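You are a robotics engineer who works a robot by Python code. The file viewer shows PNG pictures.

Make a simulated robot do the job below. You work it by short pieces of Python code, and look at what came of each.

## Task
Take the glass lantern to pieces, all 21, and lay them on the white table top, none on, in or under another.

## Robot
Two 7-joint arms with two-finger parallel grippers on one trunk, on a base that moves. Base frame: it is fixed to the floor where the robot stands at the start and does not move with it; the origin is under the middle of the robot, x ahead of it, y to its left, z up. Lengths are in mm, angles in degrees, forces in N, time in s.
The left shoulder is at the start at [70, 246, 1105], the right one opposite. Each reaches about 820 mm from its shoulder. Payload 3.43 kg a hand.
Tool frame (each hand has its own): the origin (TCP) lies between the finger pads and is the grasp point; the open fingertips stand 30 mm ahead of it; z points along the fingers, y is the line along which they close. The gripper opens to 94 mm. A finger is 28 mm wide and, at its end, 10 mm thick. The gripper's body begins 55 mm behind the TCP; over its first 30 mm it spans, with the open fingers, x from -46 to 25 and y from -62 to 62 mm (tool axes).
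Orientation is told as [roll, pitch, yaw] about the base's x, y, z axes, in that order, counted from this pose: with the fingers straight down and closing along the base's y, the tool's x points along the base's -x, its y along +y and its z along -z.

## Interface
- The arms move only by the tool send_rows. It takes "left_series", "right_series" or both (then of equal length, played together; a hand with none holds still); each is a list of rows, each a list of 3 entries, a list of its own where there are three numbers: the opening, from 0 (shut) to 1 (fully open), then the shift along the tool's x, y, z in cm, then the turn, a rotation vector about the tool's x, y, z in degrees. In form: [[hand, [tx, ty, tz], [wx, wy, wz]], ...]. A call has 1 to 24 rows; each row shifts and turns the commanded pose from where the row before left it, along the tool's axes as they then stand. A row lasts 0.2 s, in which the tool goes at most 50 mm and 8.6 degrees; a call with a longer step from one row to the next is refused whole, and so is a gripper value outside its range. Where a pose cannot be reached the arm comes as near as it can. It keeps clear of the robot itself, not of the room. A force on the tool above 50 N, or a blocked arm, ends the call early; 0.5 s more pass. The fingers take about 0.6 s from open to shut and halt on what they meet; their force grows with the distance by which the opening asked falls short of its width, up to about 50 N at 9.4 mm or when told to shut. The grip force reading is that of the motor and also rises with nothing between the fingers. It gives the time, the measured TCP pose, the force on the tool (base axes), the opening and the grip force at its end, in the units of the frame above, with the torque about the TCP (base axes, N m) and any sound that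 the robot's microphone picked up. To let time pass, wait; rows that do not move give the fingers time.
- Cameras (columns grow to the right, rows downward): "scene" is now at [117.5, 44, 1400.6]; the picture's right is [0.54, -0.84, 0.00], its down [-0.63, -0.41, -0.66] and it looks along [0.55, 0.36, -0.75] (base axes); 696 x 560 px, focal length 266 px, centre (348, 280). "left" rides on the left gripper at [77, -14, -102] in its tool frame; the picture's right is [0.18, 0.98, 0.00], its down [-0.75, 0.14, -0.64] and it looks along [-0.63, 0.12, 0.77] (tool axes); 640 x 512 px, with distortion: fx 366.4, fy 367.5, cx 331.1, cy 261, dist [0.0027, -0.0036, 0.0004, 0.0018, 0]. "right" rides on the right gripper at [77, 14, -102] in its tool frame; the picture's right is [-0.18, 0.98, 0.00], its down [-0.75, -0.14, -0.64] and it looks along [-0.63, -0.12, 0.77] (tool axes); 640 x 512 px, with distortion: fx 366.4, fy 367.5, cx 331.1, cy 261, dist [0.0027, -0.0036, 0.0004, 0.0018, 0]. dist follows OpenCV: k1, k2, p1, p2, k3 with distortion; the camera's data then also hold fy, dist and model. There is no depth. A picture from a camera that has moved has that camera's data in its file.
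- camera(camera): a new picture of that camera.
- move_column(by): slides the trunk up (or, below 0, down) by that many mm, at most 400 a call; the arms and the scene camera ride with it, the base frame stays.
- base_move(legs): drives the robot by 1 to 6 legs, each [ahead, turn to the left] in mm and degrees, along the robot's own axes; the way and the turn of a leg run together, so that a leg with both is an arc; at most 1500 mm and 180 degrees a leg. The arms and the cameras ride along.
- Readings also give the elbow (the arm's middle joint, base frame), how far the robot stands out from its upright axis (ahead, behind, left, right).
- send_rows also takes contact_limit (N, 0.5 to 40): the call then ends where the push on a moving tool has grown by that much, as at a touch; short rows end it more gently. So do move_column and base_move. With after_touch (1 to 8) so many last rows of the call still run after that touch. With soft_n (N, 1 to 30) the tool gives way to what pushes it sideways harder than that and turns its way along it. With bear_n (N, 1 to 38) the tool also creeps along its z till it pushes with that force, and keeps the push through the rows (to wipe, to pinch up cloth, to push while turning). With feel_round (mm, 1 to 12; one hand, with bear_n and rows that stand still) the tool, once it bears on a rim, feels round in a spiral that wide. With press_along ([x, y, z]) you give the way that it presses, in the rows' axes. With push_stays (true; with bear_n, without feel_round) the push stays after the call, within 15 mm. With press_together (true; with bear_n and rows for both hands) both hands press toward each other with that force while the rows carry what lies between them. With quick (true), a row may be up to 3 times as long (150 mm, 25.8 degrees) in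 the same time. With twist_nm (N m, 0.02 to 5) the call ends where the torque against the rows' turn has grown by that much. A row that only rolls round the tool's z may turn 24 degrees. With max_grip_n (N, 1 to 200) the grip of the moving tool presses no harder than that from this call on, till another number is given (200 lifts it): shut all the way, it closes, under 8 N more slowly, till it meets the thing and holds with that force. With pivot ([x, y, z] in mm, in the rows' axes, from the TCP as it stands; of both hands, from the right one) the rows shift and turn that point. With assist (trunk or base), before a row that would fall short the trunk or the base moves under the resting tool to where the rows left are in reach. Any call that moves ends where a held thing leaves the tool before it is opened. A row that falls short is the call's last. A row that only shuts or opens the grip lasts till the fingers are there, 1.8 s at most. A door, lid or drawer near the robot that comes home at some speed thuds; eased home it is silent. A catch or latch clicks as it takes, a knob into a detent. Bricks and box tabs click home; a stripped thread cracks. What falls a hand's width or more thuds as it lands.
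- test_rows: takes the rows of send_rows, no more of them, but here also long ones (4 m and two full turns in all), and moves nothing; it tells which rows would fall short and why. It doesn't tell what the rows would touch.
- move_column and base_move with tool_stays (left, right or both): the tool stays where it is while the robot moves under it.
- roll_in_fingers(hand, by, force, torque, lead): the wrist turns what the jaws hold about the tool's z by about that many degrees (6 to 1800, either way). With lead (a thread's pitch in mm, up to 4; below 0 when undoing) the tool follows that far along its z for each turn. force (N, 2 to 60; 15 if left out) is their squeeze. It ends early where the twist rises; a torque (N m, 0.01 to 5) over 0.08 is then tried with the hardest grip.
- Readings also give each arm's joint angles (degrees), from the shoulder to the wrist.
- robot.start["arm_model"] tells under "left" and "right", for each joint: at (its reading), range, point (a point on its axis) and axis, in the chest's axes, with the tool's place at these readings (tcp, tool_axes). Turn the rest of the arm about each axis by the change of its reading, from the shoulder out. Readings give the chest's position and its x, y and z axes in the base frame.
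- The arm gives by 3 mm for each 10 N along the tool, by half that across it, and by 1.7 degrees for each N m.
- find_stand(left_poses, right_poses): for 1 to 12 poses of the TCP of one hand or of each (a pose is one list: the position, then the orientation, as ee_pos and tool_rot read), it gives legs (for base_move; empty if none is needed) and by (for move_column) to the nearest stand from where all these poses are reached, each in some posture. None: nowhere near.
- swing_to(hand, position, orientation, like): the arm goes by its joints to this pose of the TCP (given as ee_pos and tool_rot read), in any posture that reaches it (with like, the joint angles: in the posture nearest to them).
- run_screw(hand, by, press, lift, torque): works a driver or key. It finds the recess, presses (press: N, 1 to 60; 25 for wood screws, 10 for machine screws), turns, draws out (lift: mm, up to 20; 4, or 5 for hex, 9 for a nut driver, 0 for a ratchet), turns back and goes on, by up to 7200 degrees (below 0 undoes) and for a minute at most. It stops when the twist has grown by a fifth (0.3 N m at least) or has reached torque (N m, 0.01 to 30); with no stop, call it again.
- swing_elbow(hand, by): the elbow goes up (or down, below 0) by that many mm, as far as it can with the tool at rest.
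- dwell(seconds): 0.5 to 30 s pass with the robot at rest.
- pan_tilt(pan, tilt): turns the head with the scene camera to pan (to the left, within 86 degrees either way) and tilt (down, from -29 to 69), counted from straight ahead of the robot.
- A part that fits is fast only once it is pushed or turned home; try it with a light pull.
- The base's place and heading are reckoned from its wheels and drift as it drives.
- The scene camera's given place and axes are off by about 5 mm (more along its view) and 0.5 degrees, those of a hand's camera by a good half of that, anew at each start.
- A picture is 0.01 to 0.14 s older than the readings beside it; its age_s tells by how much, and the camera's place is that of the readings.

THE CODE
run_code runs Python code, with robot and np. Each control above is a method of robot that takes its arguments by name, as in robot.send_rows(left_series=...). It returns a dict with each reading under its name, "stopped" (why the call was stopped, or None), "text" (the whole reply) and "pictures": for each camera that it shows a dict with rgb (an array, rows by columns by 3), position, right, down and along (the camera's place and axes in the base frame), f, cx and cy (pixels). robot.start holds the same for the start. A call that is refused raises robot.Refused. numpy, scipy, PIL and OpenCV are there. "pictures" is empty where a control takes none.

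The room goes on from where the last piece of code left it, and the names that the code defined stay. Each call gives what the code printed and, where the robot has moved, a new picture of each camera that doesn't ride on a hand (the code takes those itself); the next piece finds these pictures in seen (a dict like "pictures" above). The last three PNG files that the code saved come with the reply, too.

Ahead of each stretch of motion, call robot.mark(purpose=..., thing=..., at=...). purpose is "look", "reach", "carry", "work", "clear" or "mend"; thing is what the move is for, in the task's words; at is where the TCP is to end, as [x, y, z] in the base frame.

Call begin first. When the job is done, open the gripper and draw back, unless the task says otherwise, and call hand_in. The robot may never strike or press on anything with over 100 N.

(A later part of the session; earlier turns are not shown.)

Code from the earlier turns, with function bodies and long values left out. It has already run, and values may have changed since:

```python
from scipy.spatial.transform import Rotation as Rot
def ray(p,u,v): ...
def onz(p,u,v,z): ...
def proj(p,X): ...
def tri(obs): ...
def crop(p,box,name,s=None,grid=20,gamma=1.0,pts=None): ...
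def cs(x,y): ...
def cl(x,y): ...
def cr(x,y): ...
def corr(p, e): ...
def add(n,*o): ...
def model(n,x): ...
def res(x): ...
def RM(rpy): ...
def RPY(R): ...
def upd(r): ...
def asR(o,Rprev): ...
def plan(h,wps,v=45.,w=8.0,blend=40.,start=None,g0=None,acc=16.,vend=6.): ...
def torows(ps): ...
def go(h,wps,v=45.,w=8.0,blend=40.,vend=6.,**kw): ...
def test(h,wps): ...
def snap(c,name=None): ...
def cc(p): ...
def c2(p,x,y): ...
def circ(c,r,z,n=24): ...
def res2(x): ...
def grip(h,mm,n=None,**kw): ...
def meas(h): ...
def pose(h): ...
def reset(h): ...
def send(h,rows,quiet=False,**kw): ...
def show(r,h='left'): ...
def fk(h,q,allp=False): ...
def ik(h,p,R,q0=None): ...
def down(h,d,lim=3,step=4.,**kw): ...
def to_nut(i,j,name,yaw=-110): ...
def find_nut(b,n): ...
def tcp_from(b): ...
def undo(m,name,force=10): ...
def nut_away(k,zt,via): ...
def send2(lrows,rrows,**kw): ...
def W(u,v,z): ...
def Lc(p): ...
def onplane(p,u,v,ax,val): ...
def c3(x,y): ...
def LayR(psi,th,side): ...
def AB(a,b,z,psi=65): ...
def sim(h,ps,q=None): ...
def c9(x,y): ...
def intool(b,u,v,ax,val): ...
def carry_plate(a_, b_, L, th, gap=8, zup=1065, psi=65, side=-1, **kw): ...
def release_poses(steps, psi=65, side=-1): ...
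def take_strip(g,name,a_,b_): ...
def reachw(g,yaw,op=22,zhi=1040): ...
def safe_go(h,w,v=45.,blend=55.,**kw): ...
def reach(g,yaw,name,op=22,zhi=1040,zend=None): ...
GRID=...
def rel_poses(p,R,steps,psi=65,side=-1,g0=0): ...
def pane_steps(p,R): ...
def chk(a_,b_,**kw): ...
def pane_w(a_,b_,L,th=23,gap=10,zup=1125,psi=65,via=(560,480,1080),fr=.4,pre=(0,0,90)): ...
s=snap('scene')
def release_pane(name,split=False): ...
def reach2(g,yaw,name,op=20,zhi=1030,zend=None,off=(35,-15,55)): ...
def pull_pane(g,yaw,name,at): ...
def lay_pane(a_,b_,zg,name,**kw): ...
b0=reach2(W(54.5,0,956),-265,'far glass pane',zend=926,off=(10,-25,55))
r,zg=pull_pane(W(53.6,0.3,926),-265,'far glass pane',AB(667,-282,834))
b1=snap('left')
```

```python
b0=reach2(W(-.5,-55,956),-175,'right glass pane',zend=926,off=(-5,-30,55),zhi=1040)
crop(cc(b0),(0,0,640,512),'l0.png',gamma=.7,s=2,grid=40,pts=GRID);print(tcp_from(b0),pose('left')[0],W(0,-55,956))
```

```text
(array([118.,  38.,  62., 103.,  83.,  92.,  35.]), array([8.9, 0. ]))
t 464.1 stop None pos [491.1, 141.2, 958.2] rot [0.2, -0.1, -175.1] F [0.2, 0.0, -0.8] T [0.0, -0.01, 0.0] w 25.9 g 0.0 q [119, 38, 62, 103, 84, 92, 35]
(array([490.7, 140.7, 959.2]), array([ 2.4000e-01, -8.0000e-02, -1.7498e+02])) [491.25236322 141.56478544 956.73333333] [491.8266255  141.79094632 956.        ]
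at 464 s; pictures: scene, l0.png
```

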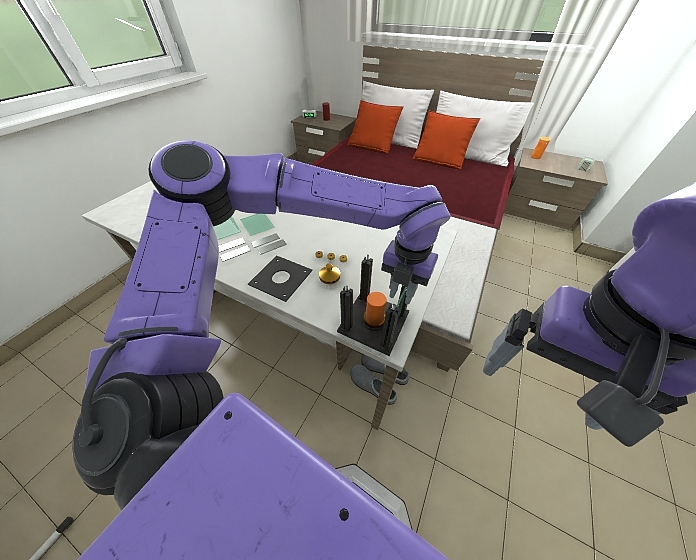

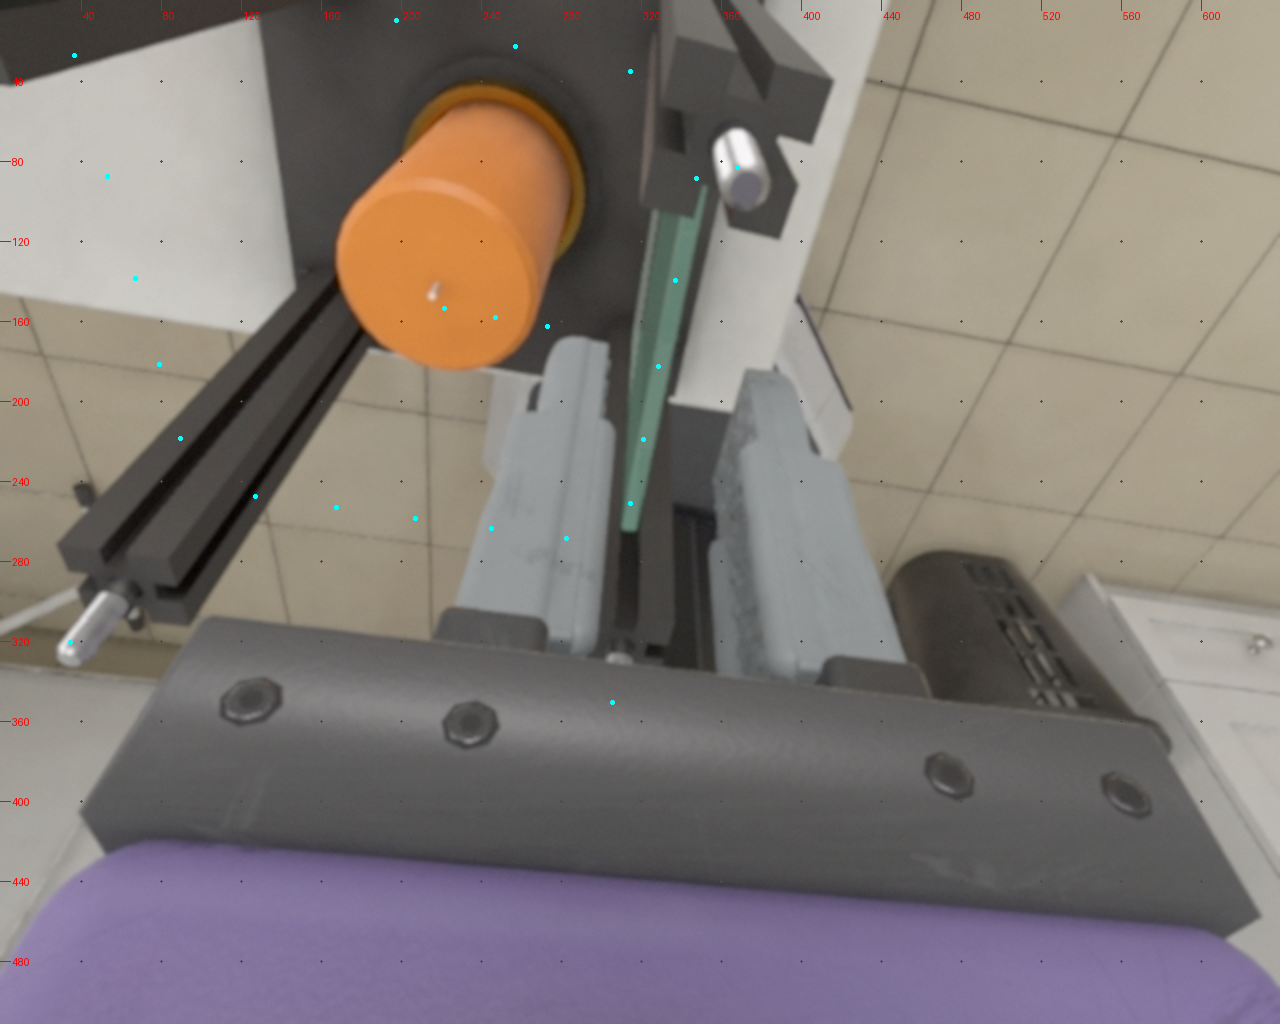

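```python
r,zg=pull_pane(W(0,-54.4,925.5),-175,'right glass pane',AB(588,-397,834))
assert not r['stopped']
b1=snap('left');crop(b1,(0,0,640,400),'l1.png',gamma=.8,s=2,grid=40)
assert chk(714,-397,via=(600,420,1115),pre=(0,0,65))
b=lay_pane(714,-397,zg,'right glass pane',via=(600,420,1115),pre=(0,0,65))
s=snap('scene'); crop(s,(320,240,440,360),'s.png',gamma=.7)
```

```text
t 465.8 stop None pos [489.6, 142.3, 928.2] rot [0.2, -0.1, -175.1] F [0.4, 0.2, 0.9] T [0.02, 0.01, 0.01] w 3.0 g 39.5 q [116, 38, 61, 104, 82, 88, 37]
    ['left_mean force: [0.11, -0.1, 0.23]']
t 469.2 stop stopped in row 11 (left hand): the held thing left the tool; the commanded pose is now the measured one pos [490.4, 141.6, 999.5] rot [0.2, -0.2, -175.1] F [0.6, -1.5, -0.1] T [-0.02, 0.0, -0.01] w 0.1 g 0.0 q [123, 38, 63, 102, 86, 97, 31]
    ['stopped in row 11 (left hand): the held thing left the tool; the commanded pose is now the measured one']
Traceback (most recent call last):
  File "code58", line 3, in <module>
    assert not r['stopped']
           ^^^^^^^^^^^^^^^^
AssertionError
at 469 s; pictures: scene
```

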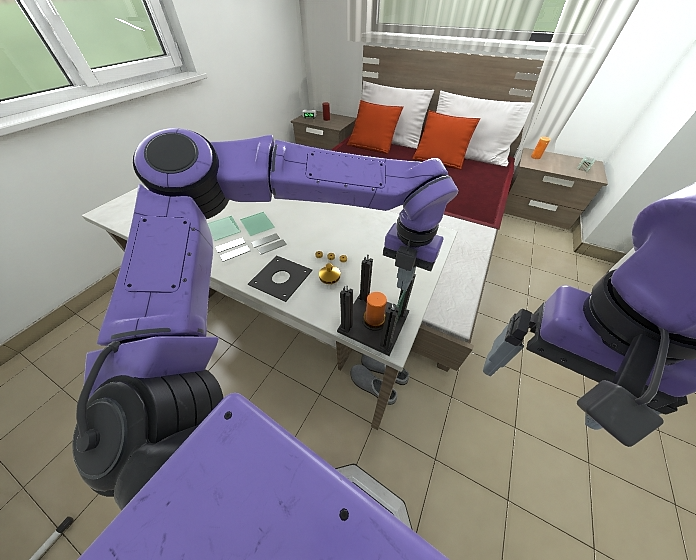

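```python
b=snap('left');crop(cc(b),(100,0,560,340),'l.png',gamma=.7,s=3,grid=20,pts=GRID)
rr=snap('right');crop(rr,(480,90,640,330),'r.png',gamma=.7)
s=snap('scene'); crop(s,(320,240,440,360),'s.png',gamma=.7)
```

```text
at 469 s; pictures: l.png, r.png, s.png
```

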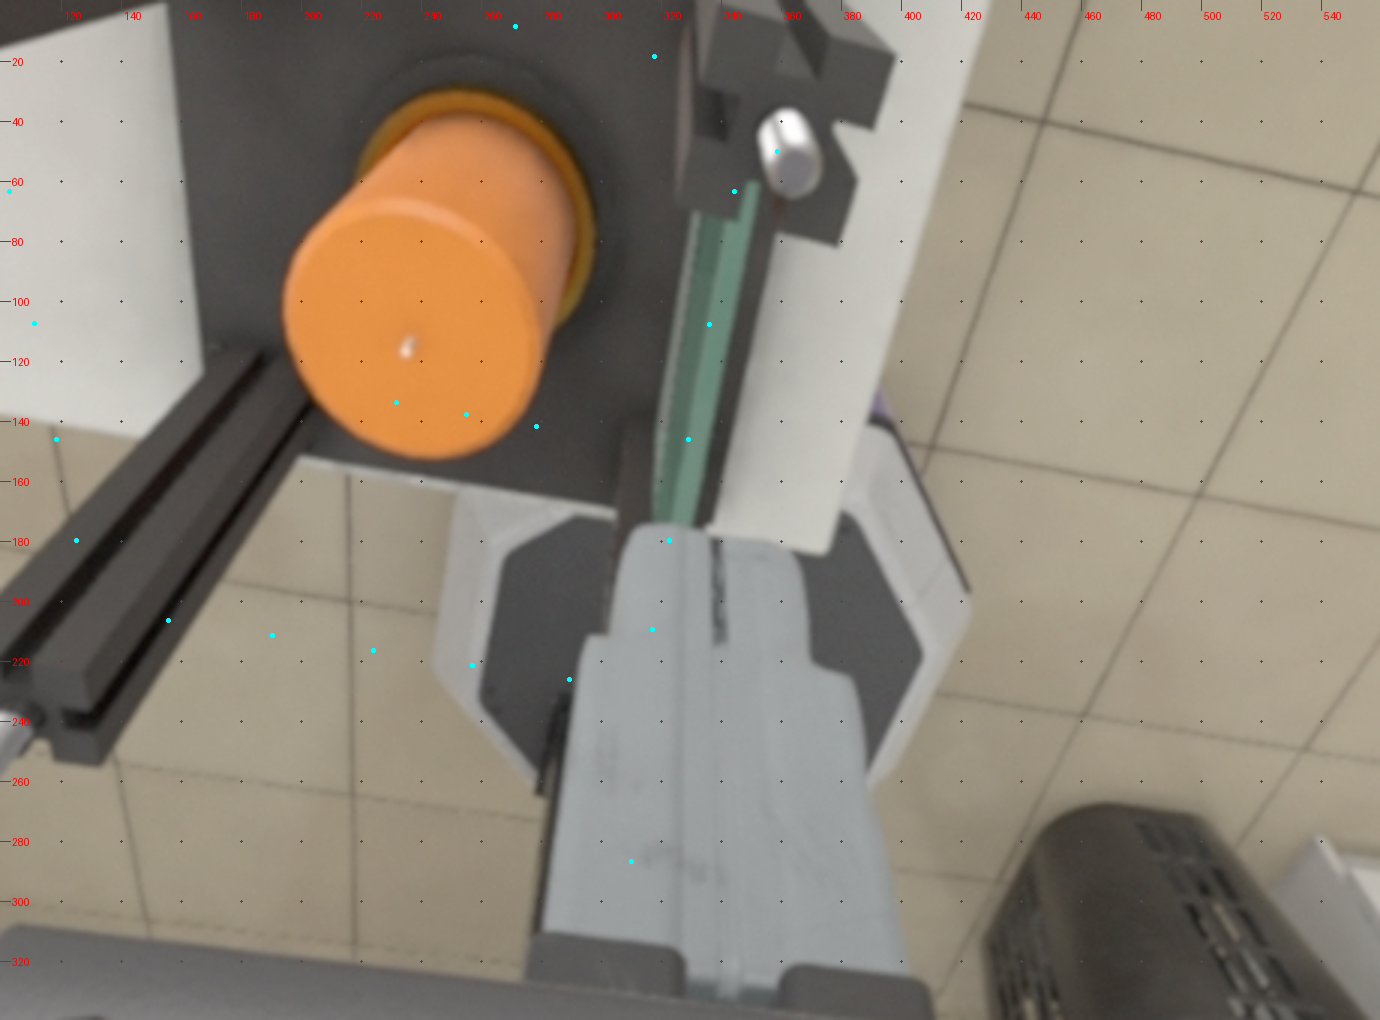

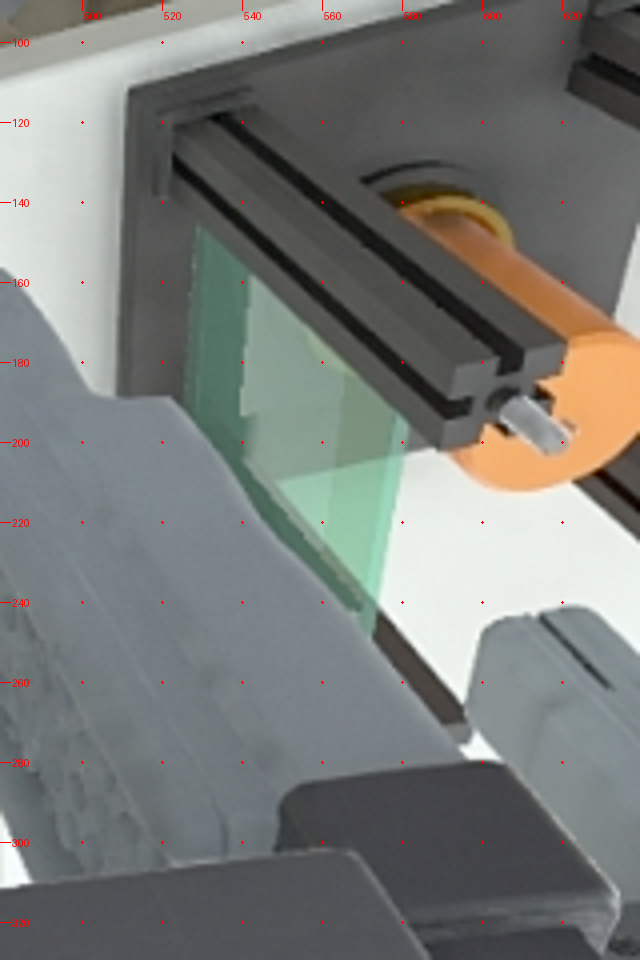

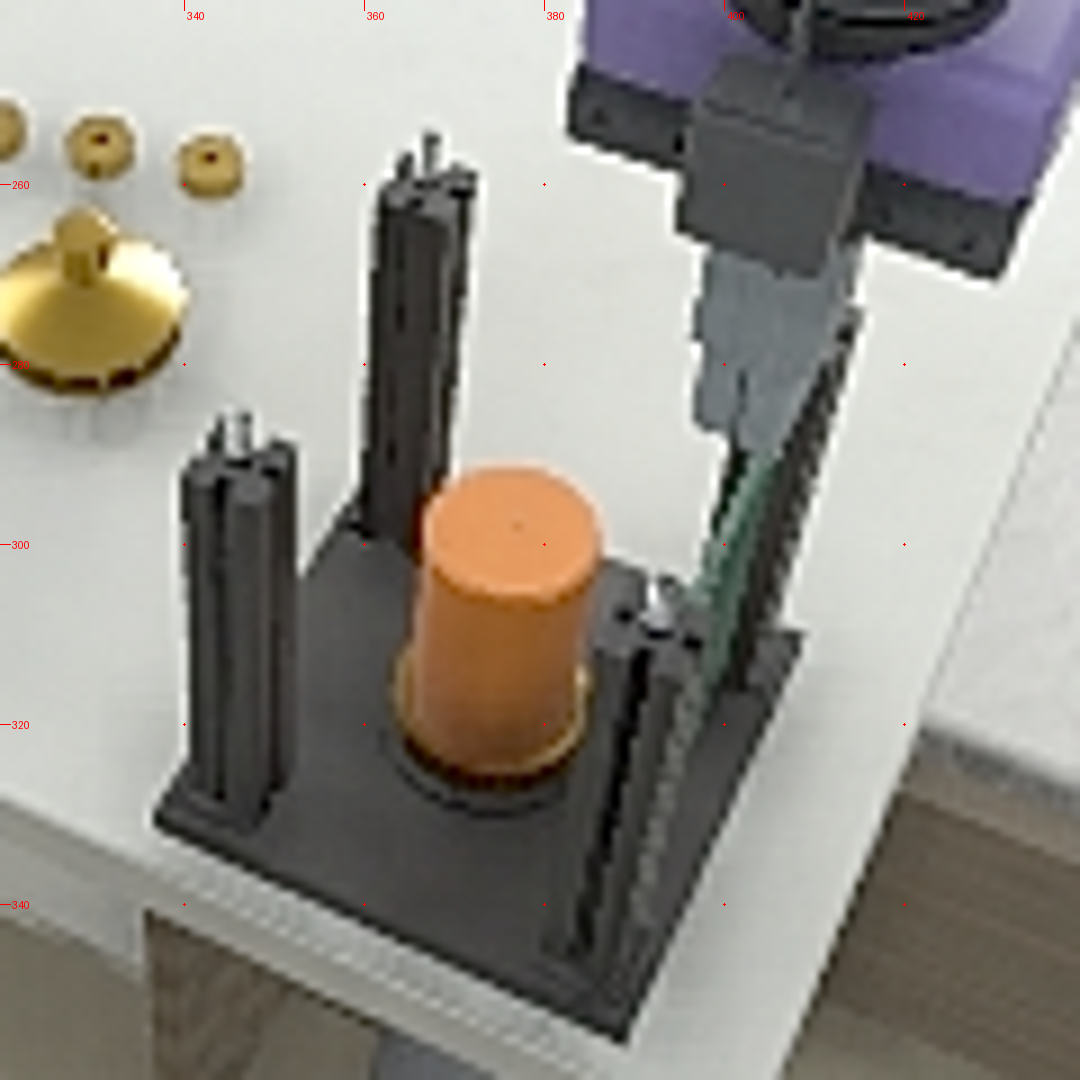

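```python
g=W(0,-54.5,924)
robot.mark(purpose='mend',thing='right glass pane',at=g.tolist())
go('left',[(g+[0,0,45],-175,20),(g,-175,16)],v=22)
r=grip('left',0,200); assert 2<r['left_width']<5
zg=(pose('left')[0][2]+r['left_ee_pos'][2])/2
robot.mark(purpose='carry',thing='right glass pane',at=AB(588,-397,834).tolist())
r=down('left',-167,6,step=7)
b1=snap('left');crop(b1,(0,0,640,400),'l1.png',gamma=.8,s=2,grid=40)
```

```text
t 470.6 stop None pos [491.6, 142.6, 924.1] rot [0.2, -0.2, -175.1] F [-0.7, 0.2, 0.2] T [-0.02, -0.02, 0.0] w 17.1 g 0.0 q [116, 38, 61, 103, 82, 87, 37]
t 471.1 stop None pos [491.6, 142.6, 924.1] rot [0.2, -0.2, -175.1] F [0.6, -0.8, 0.3] T [-0.01, -0.03, 0.05] w 3.0 g 49.6 q [116, 38, 61, 103, 82, 87, 37]
    ['left_mean force: [-0.16, 0.38, -0.02]']
t 478.3 stop None pos [492.1, 145.0, 1092.0] rot [0.2, -0.2, -175.1] F [-0.2, 0.6, -1.1] T [0.0, 0.0, -0.03] w 3.0 g 49.9 q [132, 35, 65, 94, 89, 109, 21]
at 478 s; pictures: scene, l1.png
```

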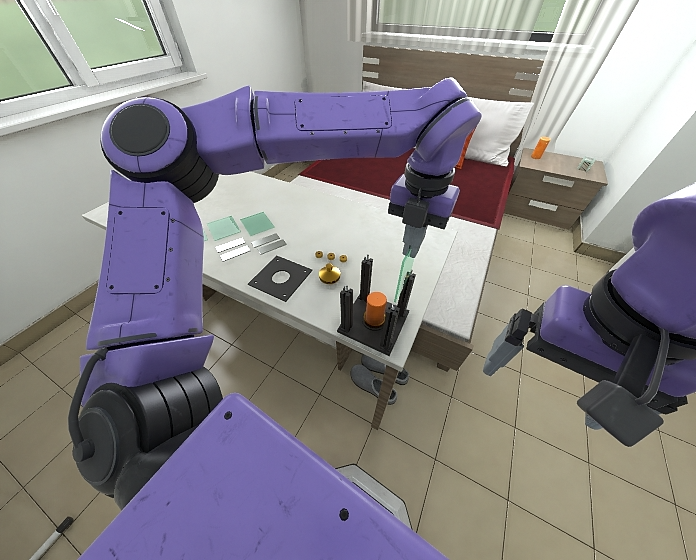

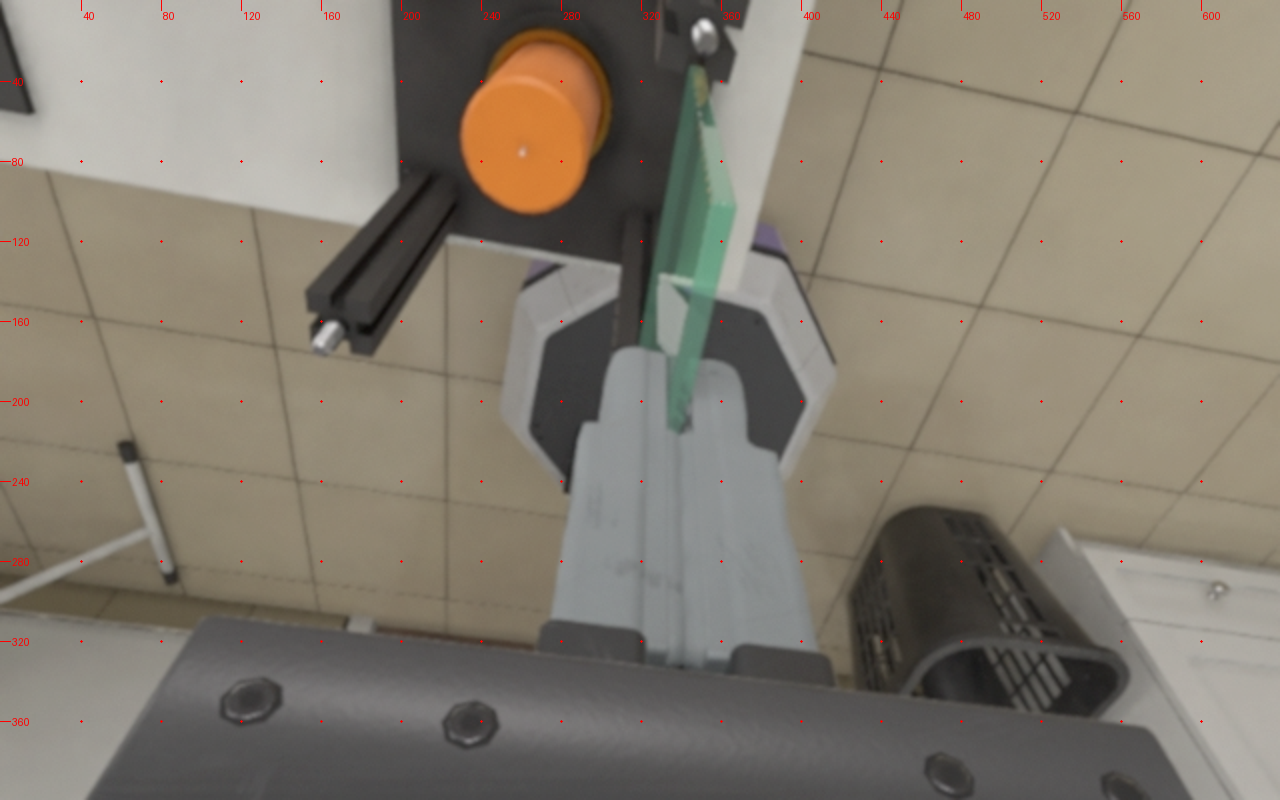

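```python
assert chk(714,-397,via=(600,420,1115),pre=(0,0,65))
b=lay_pane(714,-397,zg,'right glass pane',via=(600,420,1115),pre=(0,0,65))
s=snap('scene'); crop(s,(320,240,440,360),'s.png',gamma=.7)
rr=snap('right');crop(rr,(480,90,640,330),'r.png',gamma=.7)
```

```text
714 -397 {'via': (600, 420, 1115), 'pre': (0, 0, 65)} 20 (array([89., 33., 33., 40., 37., 59., 10.]), array([8.5, 0. ])) (array([ 92.,  38.,  43.,  41.,  55.,  57., -13.]), array([8.5, 0. ])) every row is in reach
(array([89., 33., 33., 40., 37., 59.,  9.]), array([8.5, 0. ]))
t 482.8 stop None pos [679.5, 616.5, 844.2] rot [-67.0, 0.1, 155.2] F [0.0, -0.2, -0.4] T [-0.08, 0.02, -0.05] w 3.0 g 49.6 q [90, 34, 33, 40, 37, 59, 9]
t 485.0 stop stopped in row 8 (left hand): the force on the tool changed by as much as was asked; the commanded pose now lies on the row's line, as far along as the tool got pos [680.3, 613.6, 831.9] rot [-67.6, 0.1, 155.2] F [-0.3, 0.3, -0.2] T [0.04, 0.03, -0.04] w 3.0 g 50.1 q [87, 32, 34, 37, 37, 58, 10]
    ["stopped in row 8 (left hand): the force on the tool changed by as much as was asked; the commanded pose now lies on the row's line, as far along as the tool got"]
t 488.6 stop None pos [676.9, 607.0, 839.4] rot [-49.8, 0.0, 154.7] F [-0.2, 0.2, -0.4] T [-0.01, 0.02, 0.02] w 64.0 g 0.0 q [91, 38, 43, 39, 56, 56, -14]
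at 489 s; pictures: scene, l.png, s.png, r.png
```

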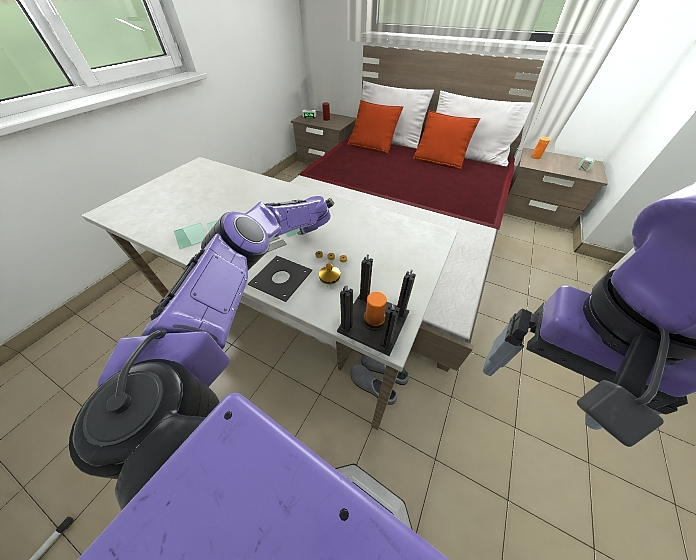

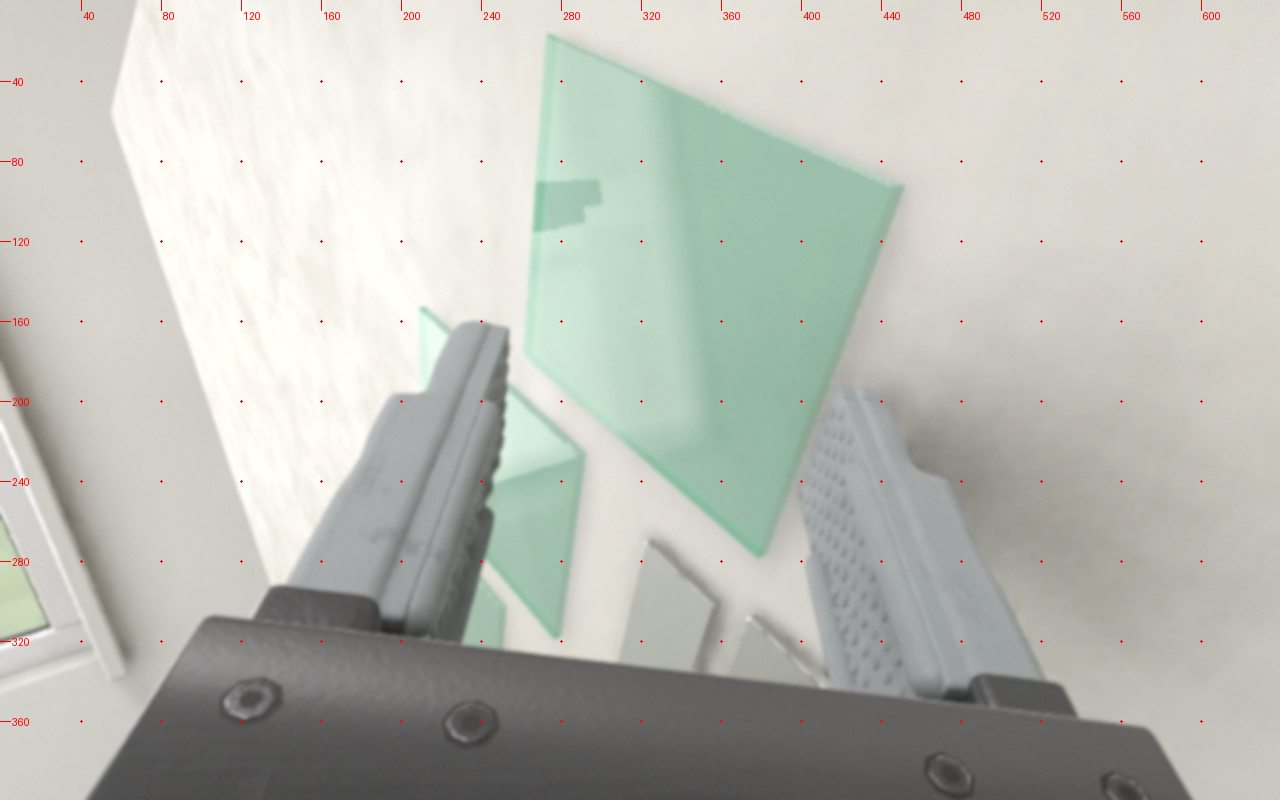

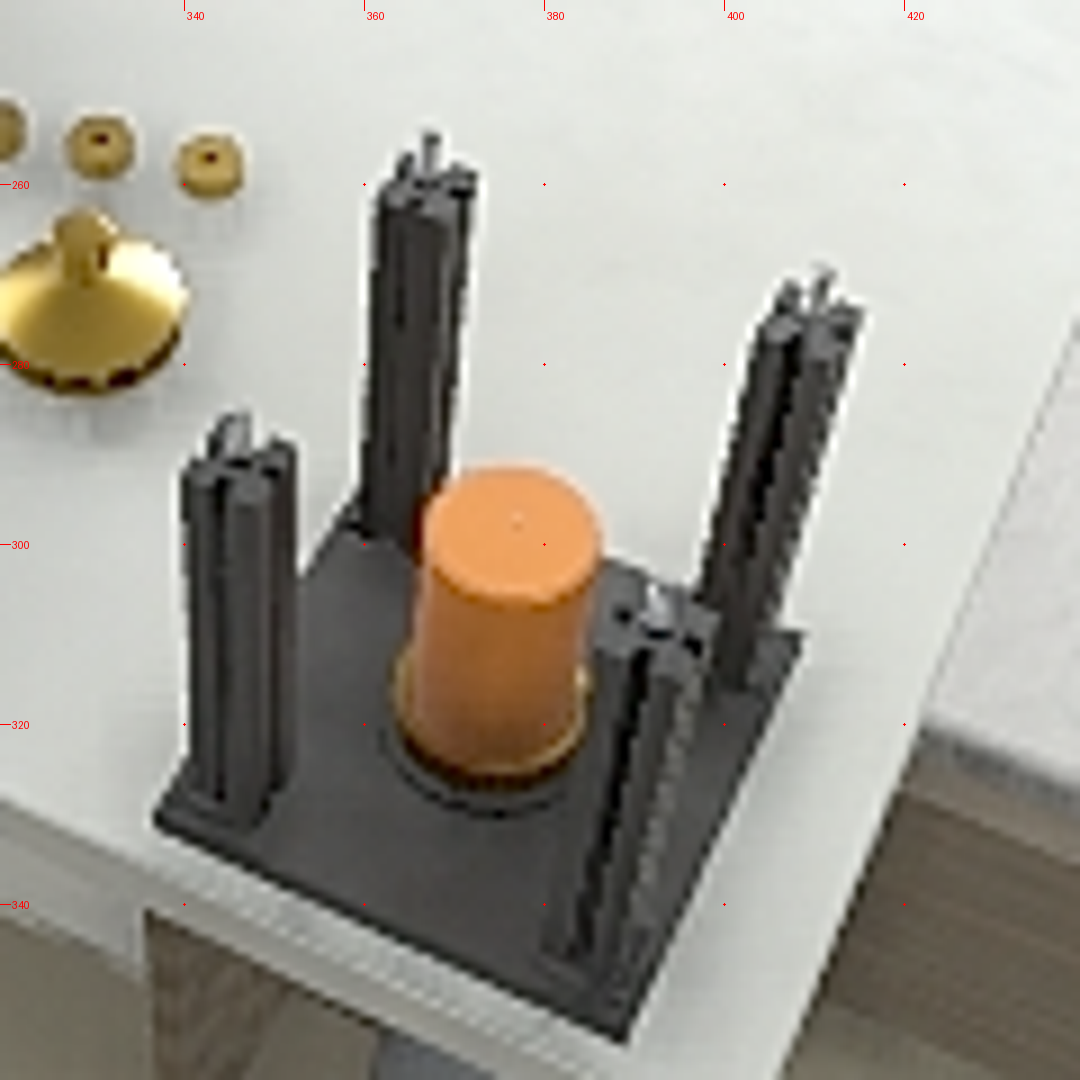

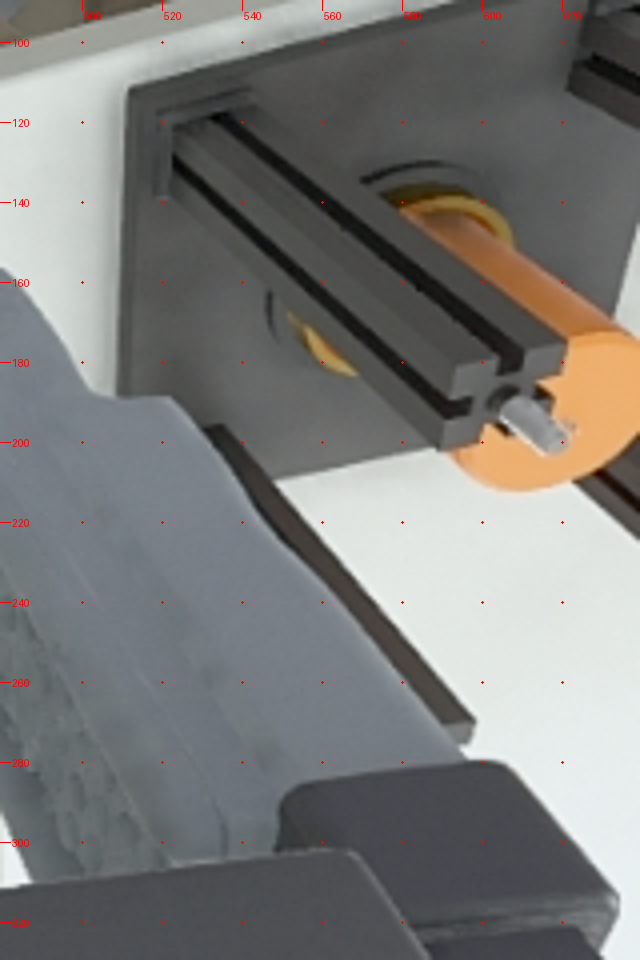

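```python
AL=55.
U=W(1,0,0)-W(0,0,0);V=W(0,1,0)-W(0,0,0);ZU=np.array([0,0,1.])
sa,ca=np.sin(np.radians(AL)),np.cos(np.radians(AL))
zt_=-sa*V-ca*ZU;xt_=ca*V-sa*ZU;RG=np.stack([xt_,np.cross(zt_,xt_),zt_],1)
zt_=ca*U-sa*ZU;xt_=sa*U+ca*ZU;RL=np.stack([xt_,np.cross(zt_,xt_),zt_],1)
print(RPY(RG),RPY(RL),(RL@RG.T@-ZU).round(2),np.degrees(Rot.from_matrix(RL@RG.T).magnitude()))
def mixR(A,B,f): return A@Rot.from_rotvec(Rot.from_matrix(A.T@B).as_rotvec()*f).as_matrix()
def post_grip(i,j): return W(55*i,55*j+23,914)
g=post_grip(1,1);pre=g-45*RG[:,2];p,R=pose('left')
w=[(p+[-20,-30,70],mixR(R,RG,.1),None),([560,400,1000],mixR(R,RG,.75),50),(pre,RG,46)]
w2=w+[(g,RG,None),(g+[0,0,60],RG,None),([640,430,990],mixR(RG,RL,.6),None),([698,505,880],RL,None),([698,505,814],RL,None)]
print(sim('left',plan('left',w)),sim('left',plan('left',w2)),test('left',w2))
robot.mark(purpose='reach',thing='far left post',at=g.tolist())
r=safe_go('left',w)
b=snap('left')
def post_pts(i,j,h=11): return [W(55*i+a*h,55*j+c*h,z) for a in(-1,1) for c in (1,) for z in (800,840,880,900,920,944)]
crop(cc(b),(0,0,640,512),'l0.png',gamma=.6,s=2,grid=40,pts=post_pts(1,1)+post_pts(-1,1));print(tcp_from(b),pose('left')[0],pre)
```

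```text
[-1.27222187e-14 -5.50000000e+01 -8.49781099e+01] [   0.           35.         -174.97810986] [1.   0.09 0.  ] 119.99999999999912
(array([ 97.,  71.,  72.,  84., 127.,  82.,  67.]), array([12.2,  0. ])) (array([85., 50., 68., 49., 92., 40., -7.]), array([12.6,  0. ])) every row is in reach
t 493.6 stop None pos [532.8, 316.4, 938.7] rot [0.2, -55.0, -85.0] F [-0.1, 0.6, -0.4] T [0.02, 0.0, 0.03] w 45.7 g 0.1 q [95, 71, 74, 84, 126, 82, 67]
(array([532.5, 315.1, 938.7]), array([  0.11, -55.07, -84.85])) [532.09760997 316.01016189 939.44062642] [531.74641495 315.81524283 939.81093964]
at 494 s; pictures: scene, l0.png
```

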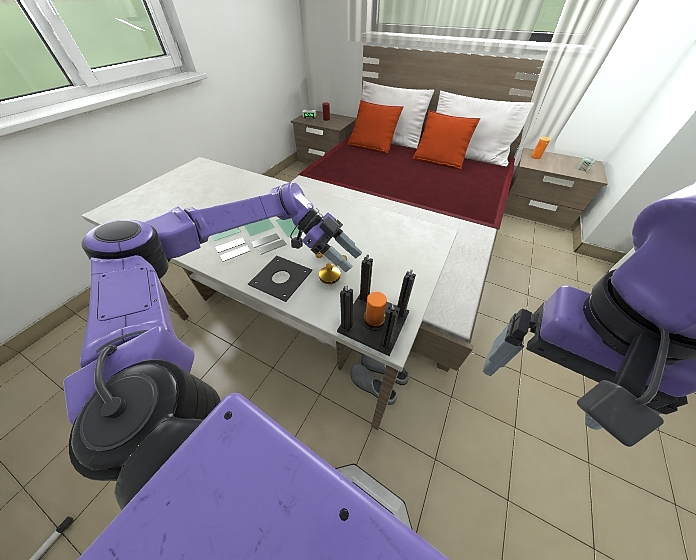

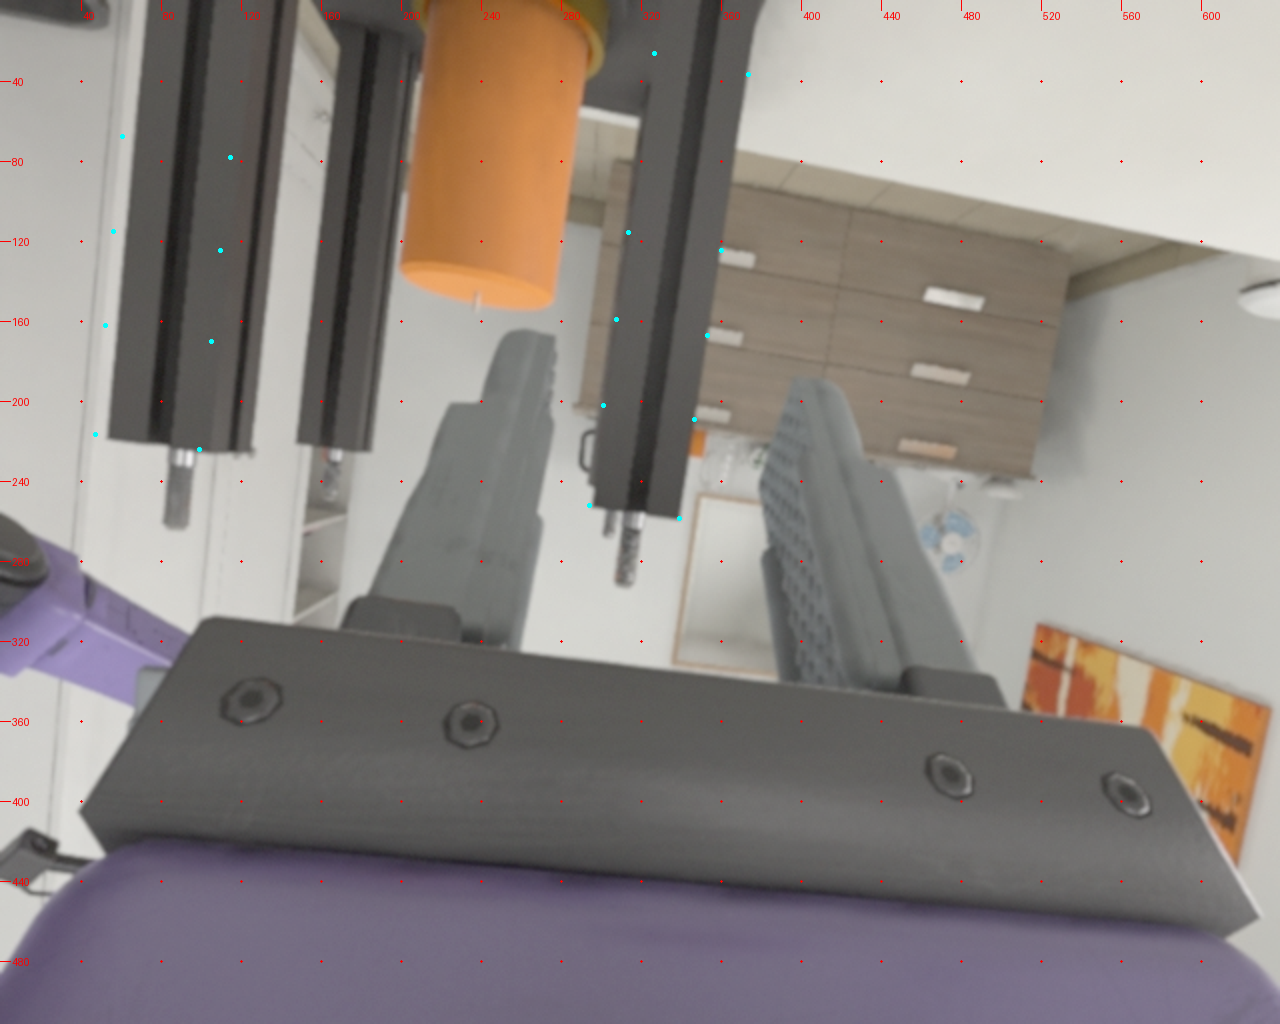

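```python
def post_grip(i,j): return W(54.5*i+.5,54.4*j+23,914)
g=post_grip(1,1)
go('left',[(g,RG,36)],v=20)
r=grip('left',0)
b1=snap('left');s1=snap('scene')
robot.mark(purpose='work',thing='far left post',at=(g+[0,0,25]).tolist())
r=down('left',-25,5,step=2.5)
b=snap('left');crop(b,(0,0,640,400),'l.png',gamma=.6,s=2,grid=40)
s=snap('scene'); crop(s,(320,240,440,360),'s.png',gamma=.6)
rr=snap('right');crop(rr,(480,90,640,330),'r.png',gamma=.7)
```

```text
t 494.8 stop None pos [535.0, 279.6, 913.0] rot [0.2, -55.0, -85.0] F [-0.3, 0.0, -0.6] T [0.01, -0.02, 0.03] w 36.7 g 0.1 q [92, 68, 73, 87, 129, 74, 70]
t 495.3 stop None pos [534.7, 279.6, 912.9] rot [0.1, -55.1, -84.9] F [-0.4, 0.3, 1.3] T [0.02, 0.01, 0.0] w 21.7 g 50.0 q [92, 68, 73, 87, 129, 74, 70]
    ['left_mean force: [-0.91, -0.04, 0.13]']
t 497.7 stop None pos [534.6, 279.2, 937.2] rot [0.1, -55.0, -84.9] F [-1.0, 0.0, -2.2] T [0.01, -0.01, 0.01] w 21.7 g 49.7 q [95, 69, 74, 88, 128, 76, 72]
at 498 s; pictures: scene, l.png, s.png, r.png
```

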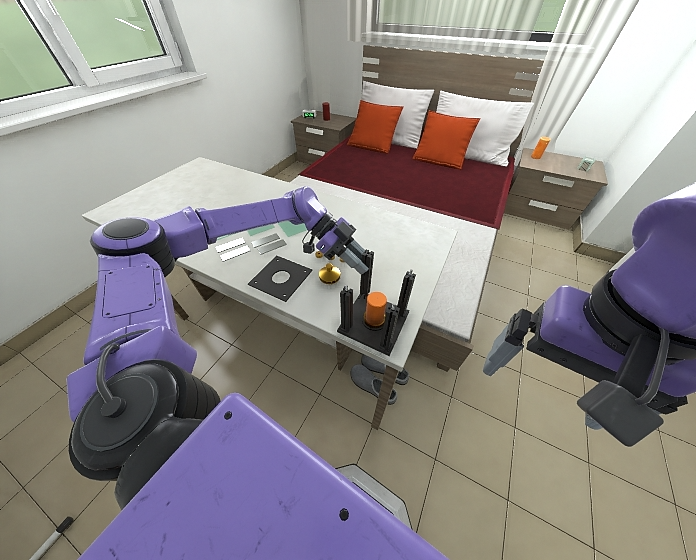

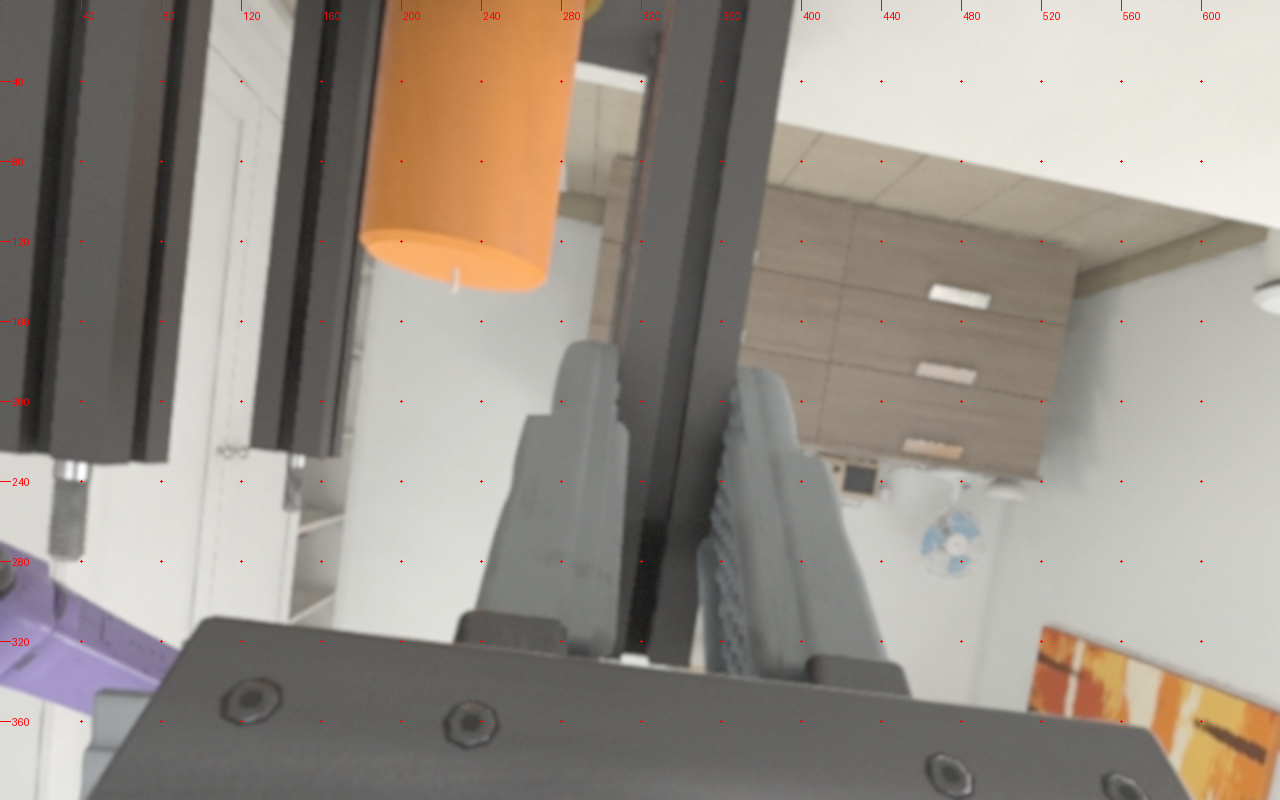

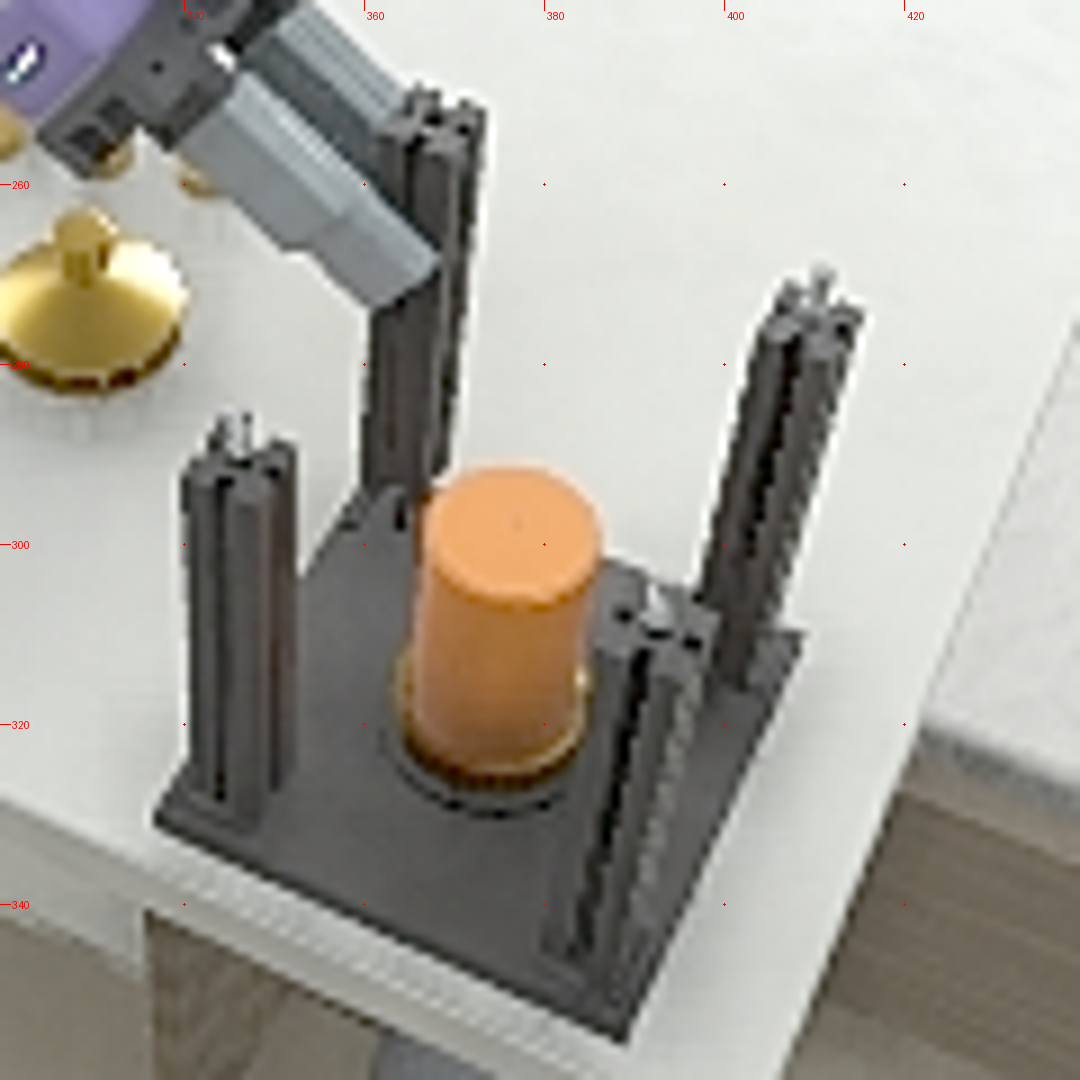

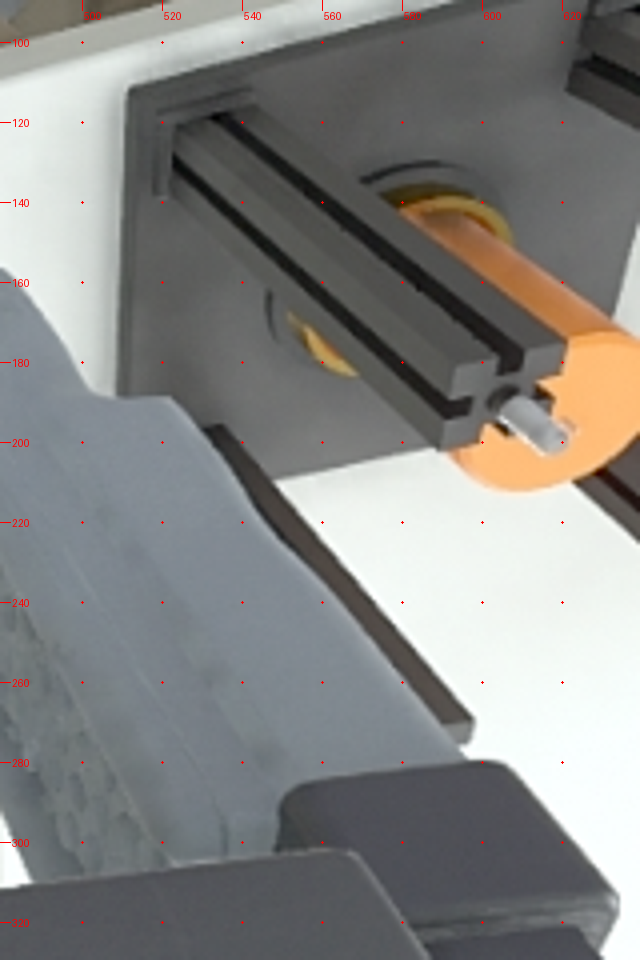

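```python
p,R=pose('left')
def post_w(t,RG,RL,zup):
    p,R=pose('left');t=np.array(t,float)
    return [([p[0],p[1],zup],R,None),([600,(400+t[1])/2-20,zup-40],mixR(RG,RL,.5),None),(t+[-8,0,95],RL,None),(t+[0,0,9],RL,None)]
w=post_w([690,535,814],RG,RL,1135)
print(test('left',[(p+[0,0,162],R,None)]+w),sim('left',plan('left',w)))
robot.mark(purpose='carry',thing='far left post',at=[690,535,814])
r=down('left',-162,5,step=7)
b=snap('left');crop(b,(0,0,640,400),'l.png',gamma=.6,s=2,grid=40)
s=snap('scene'); crop(s,(300,190,440,360),'s.png',gamma=.6)
```

```text
every row is in reach (array([ 84.,  52.,  73.,  47.,  93.,  42., -14.]), array([11.1,  0. ]))
t 504.5 stop None pos [534.6, 280.6, 1098.3] rot [0.0, -54.9, -84.9] F [-0.2, -0.1, -0.9] T [0.03, -0.02, -0.02] w 21.7 g 49.8 q [112, 68, 78, 86, 121, 92, 83]
at 505 s; pictures: scene, l.png, s.png
```

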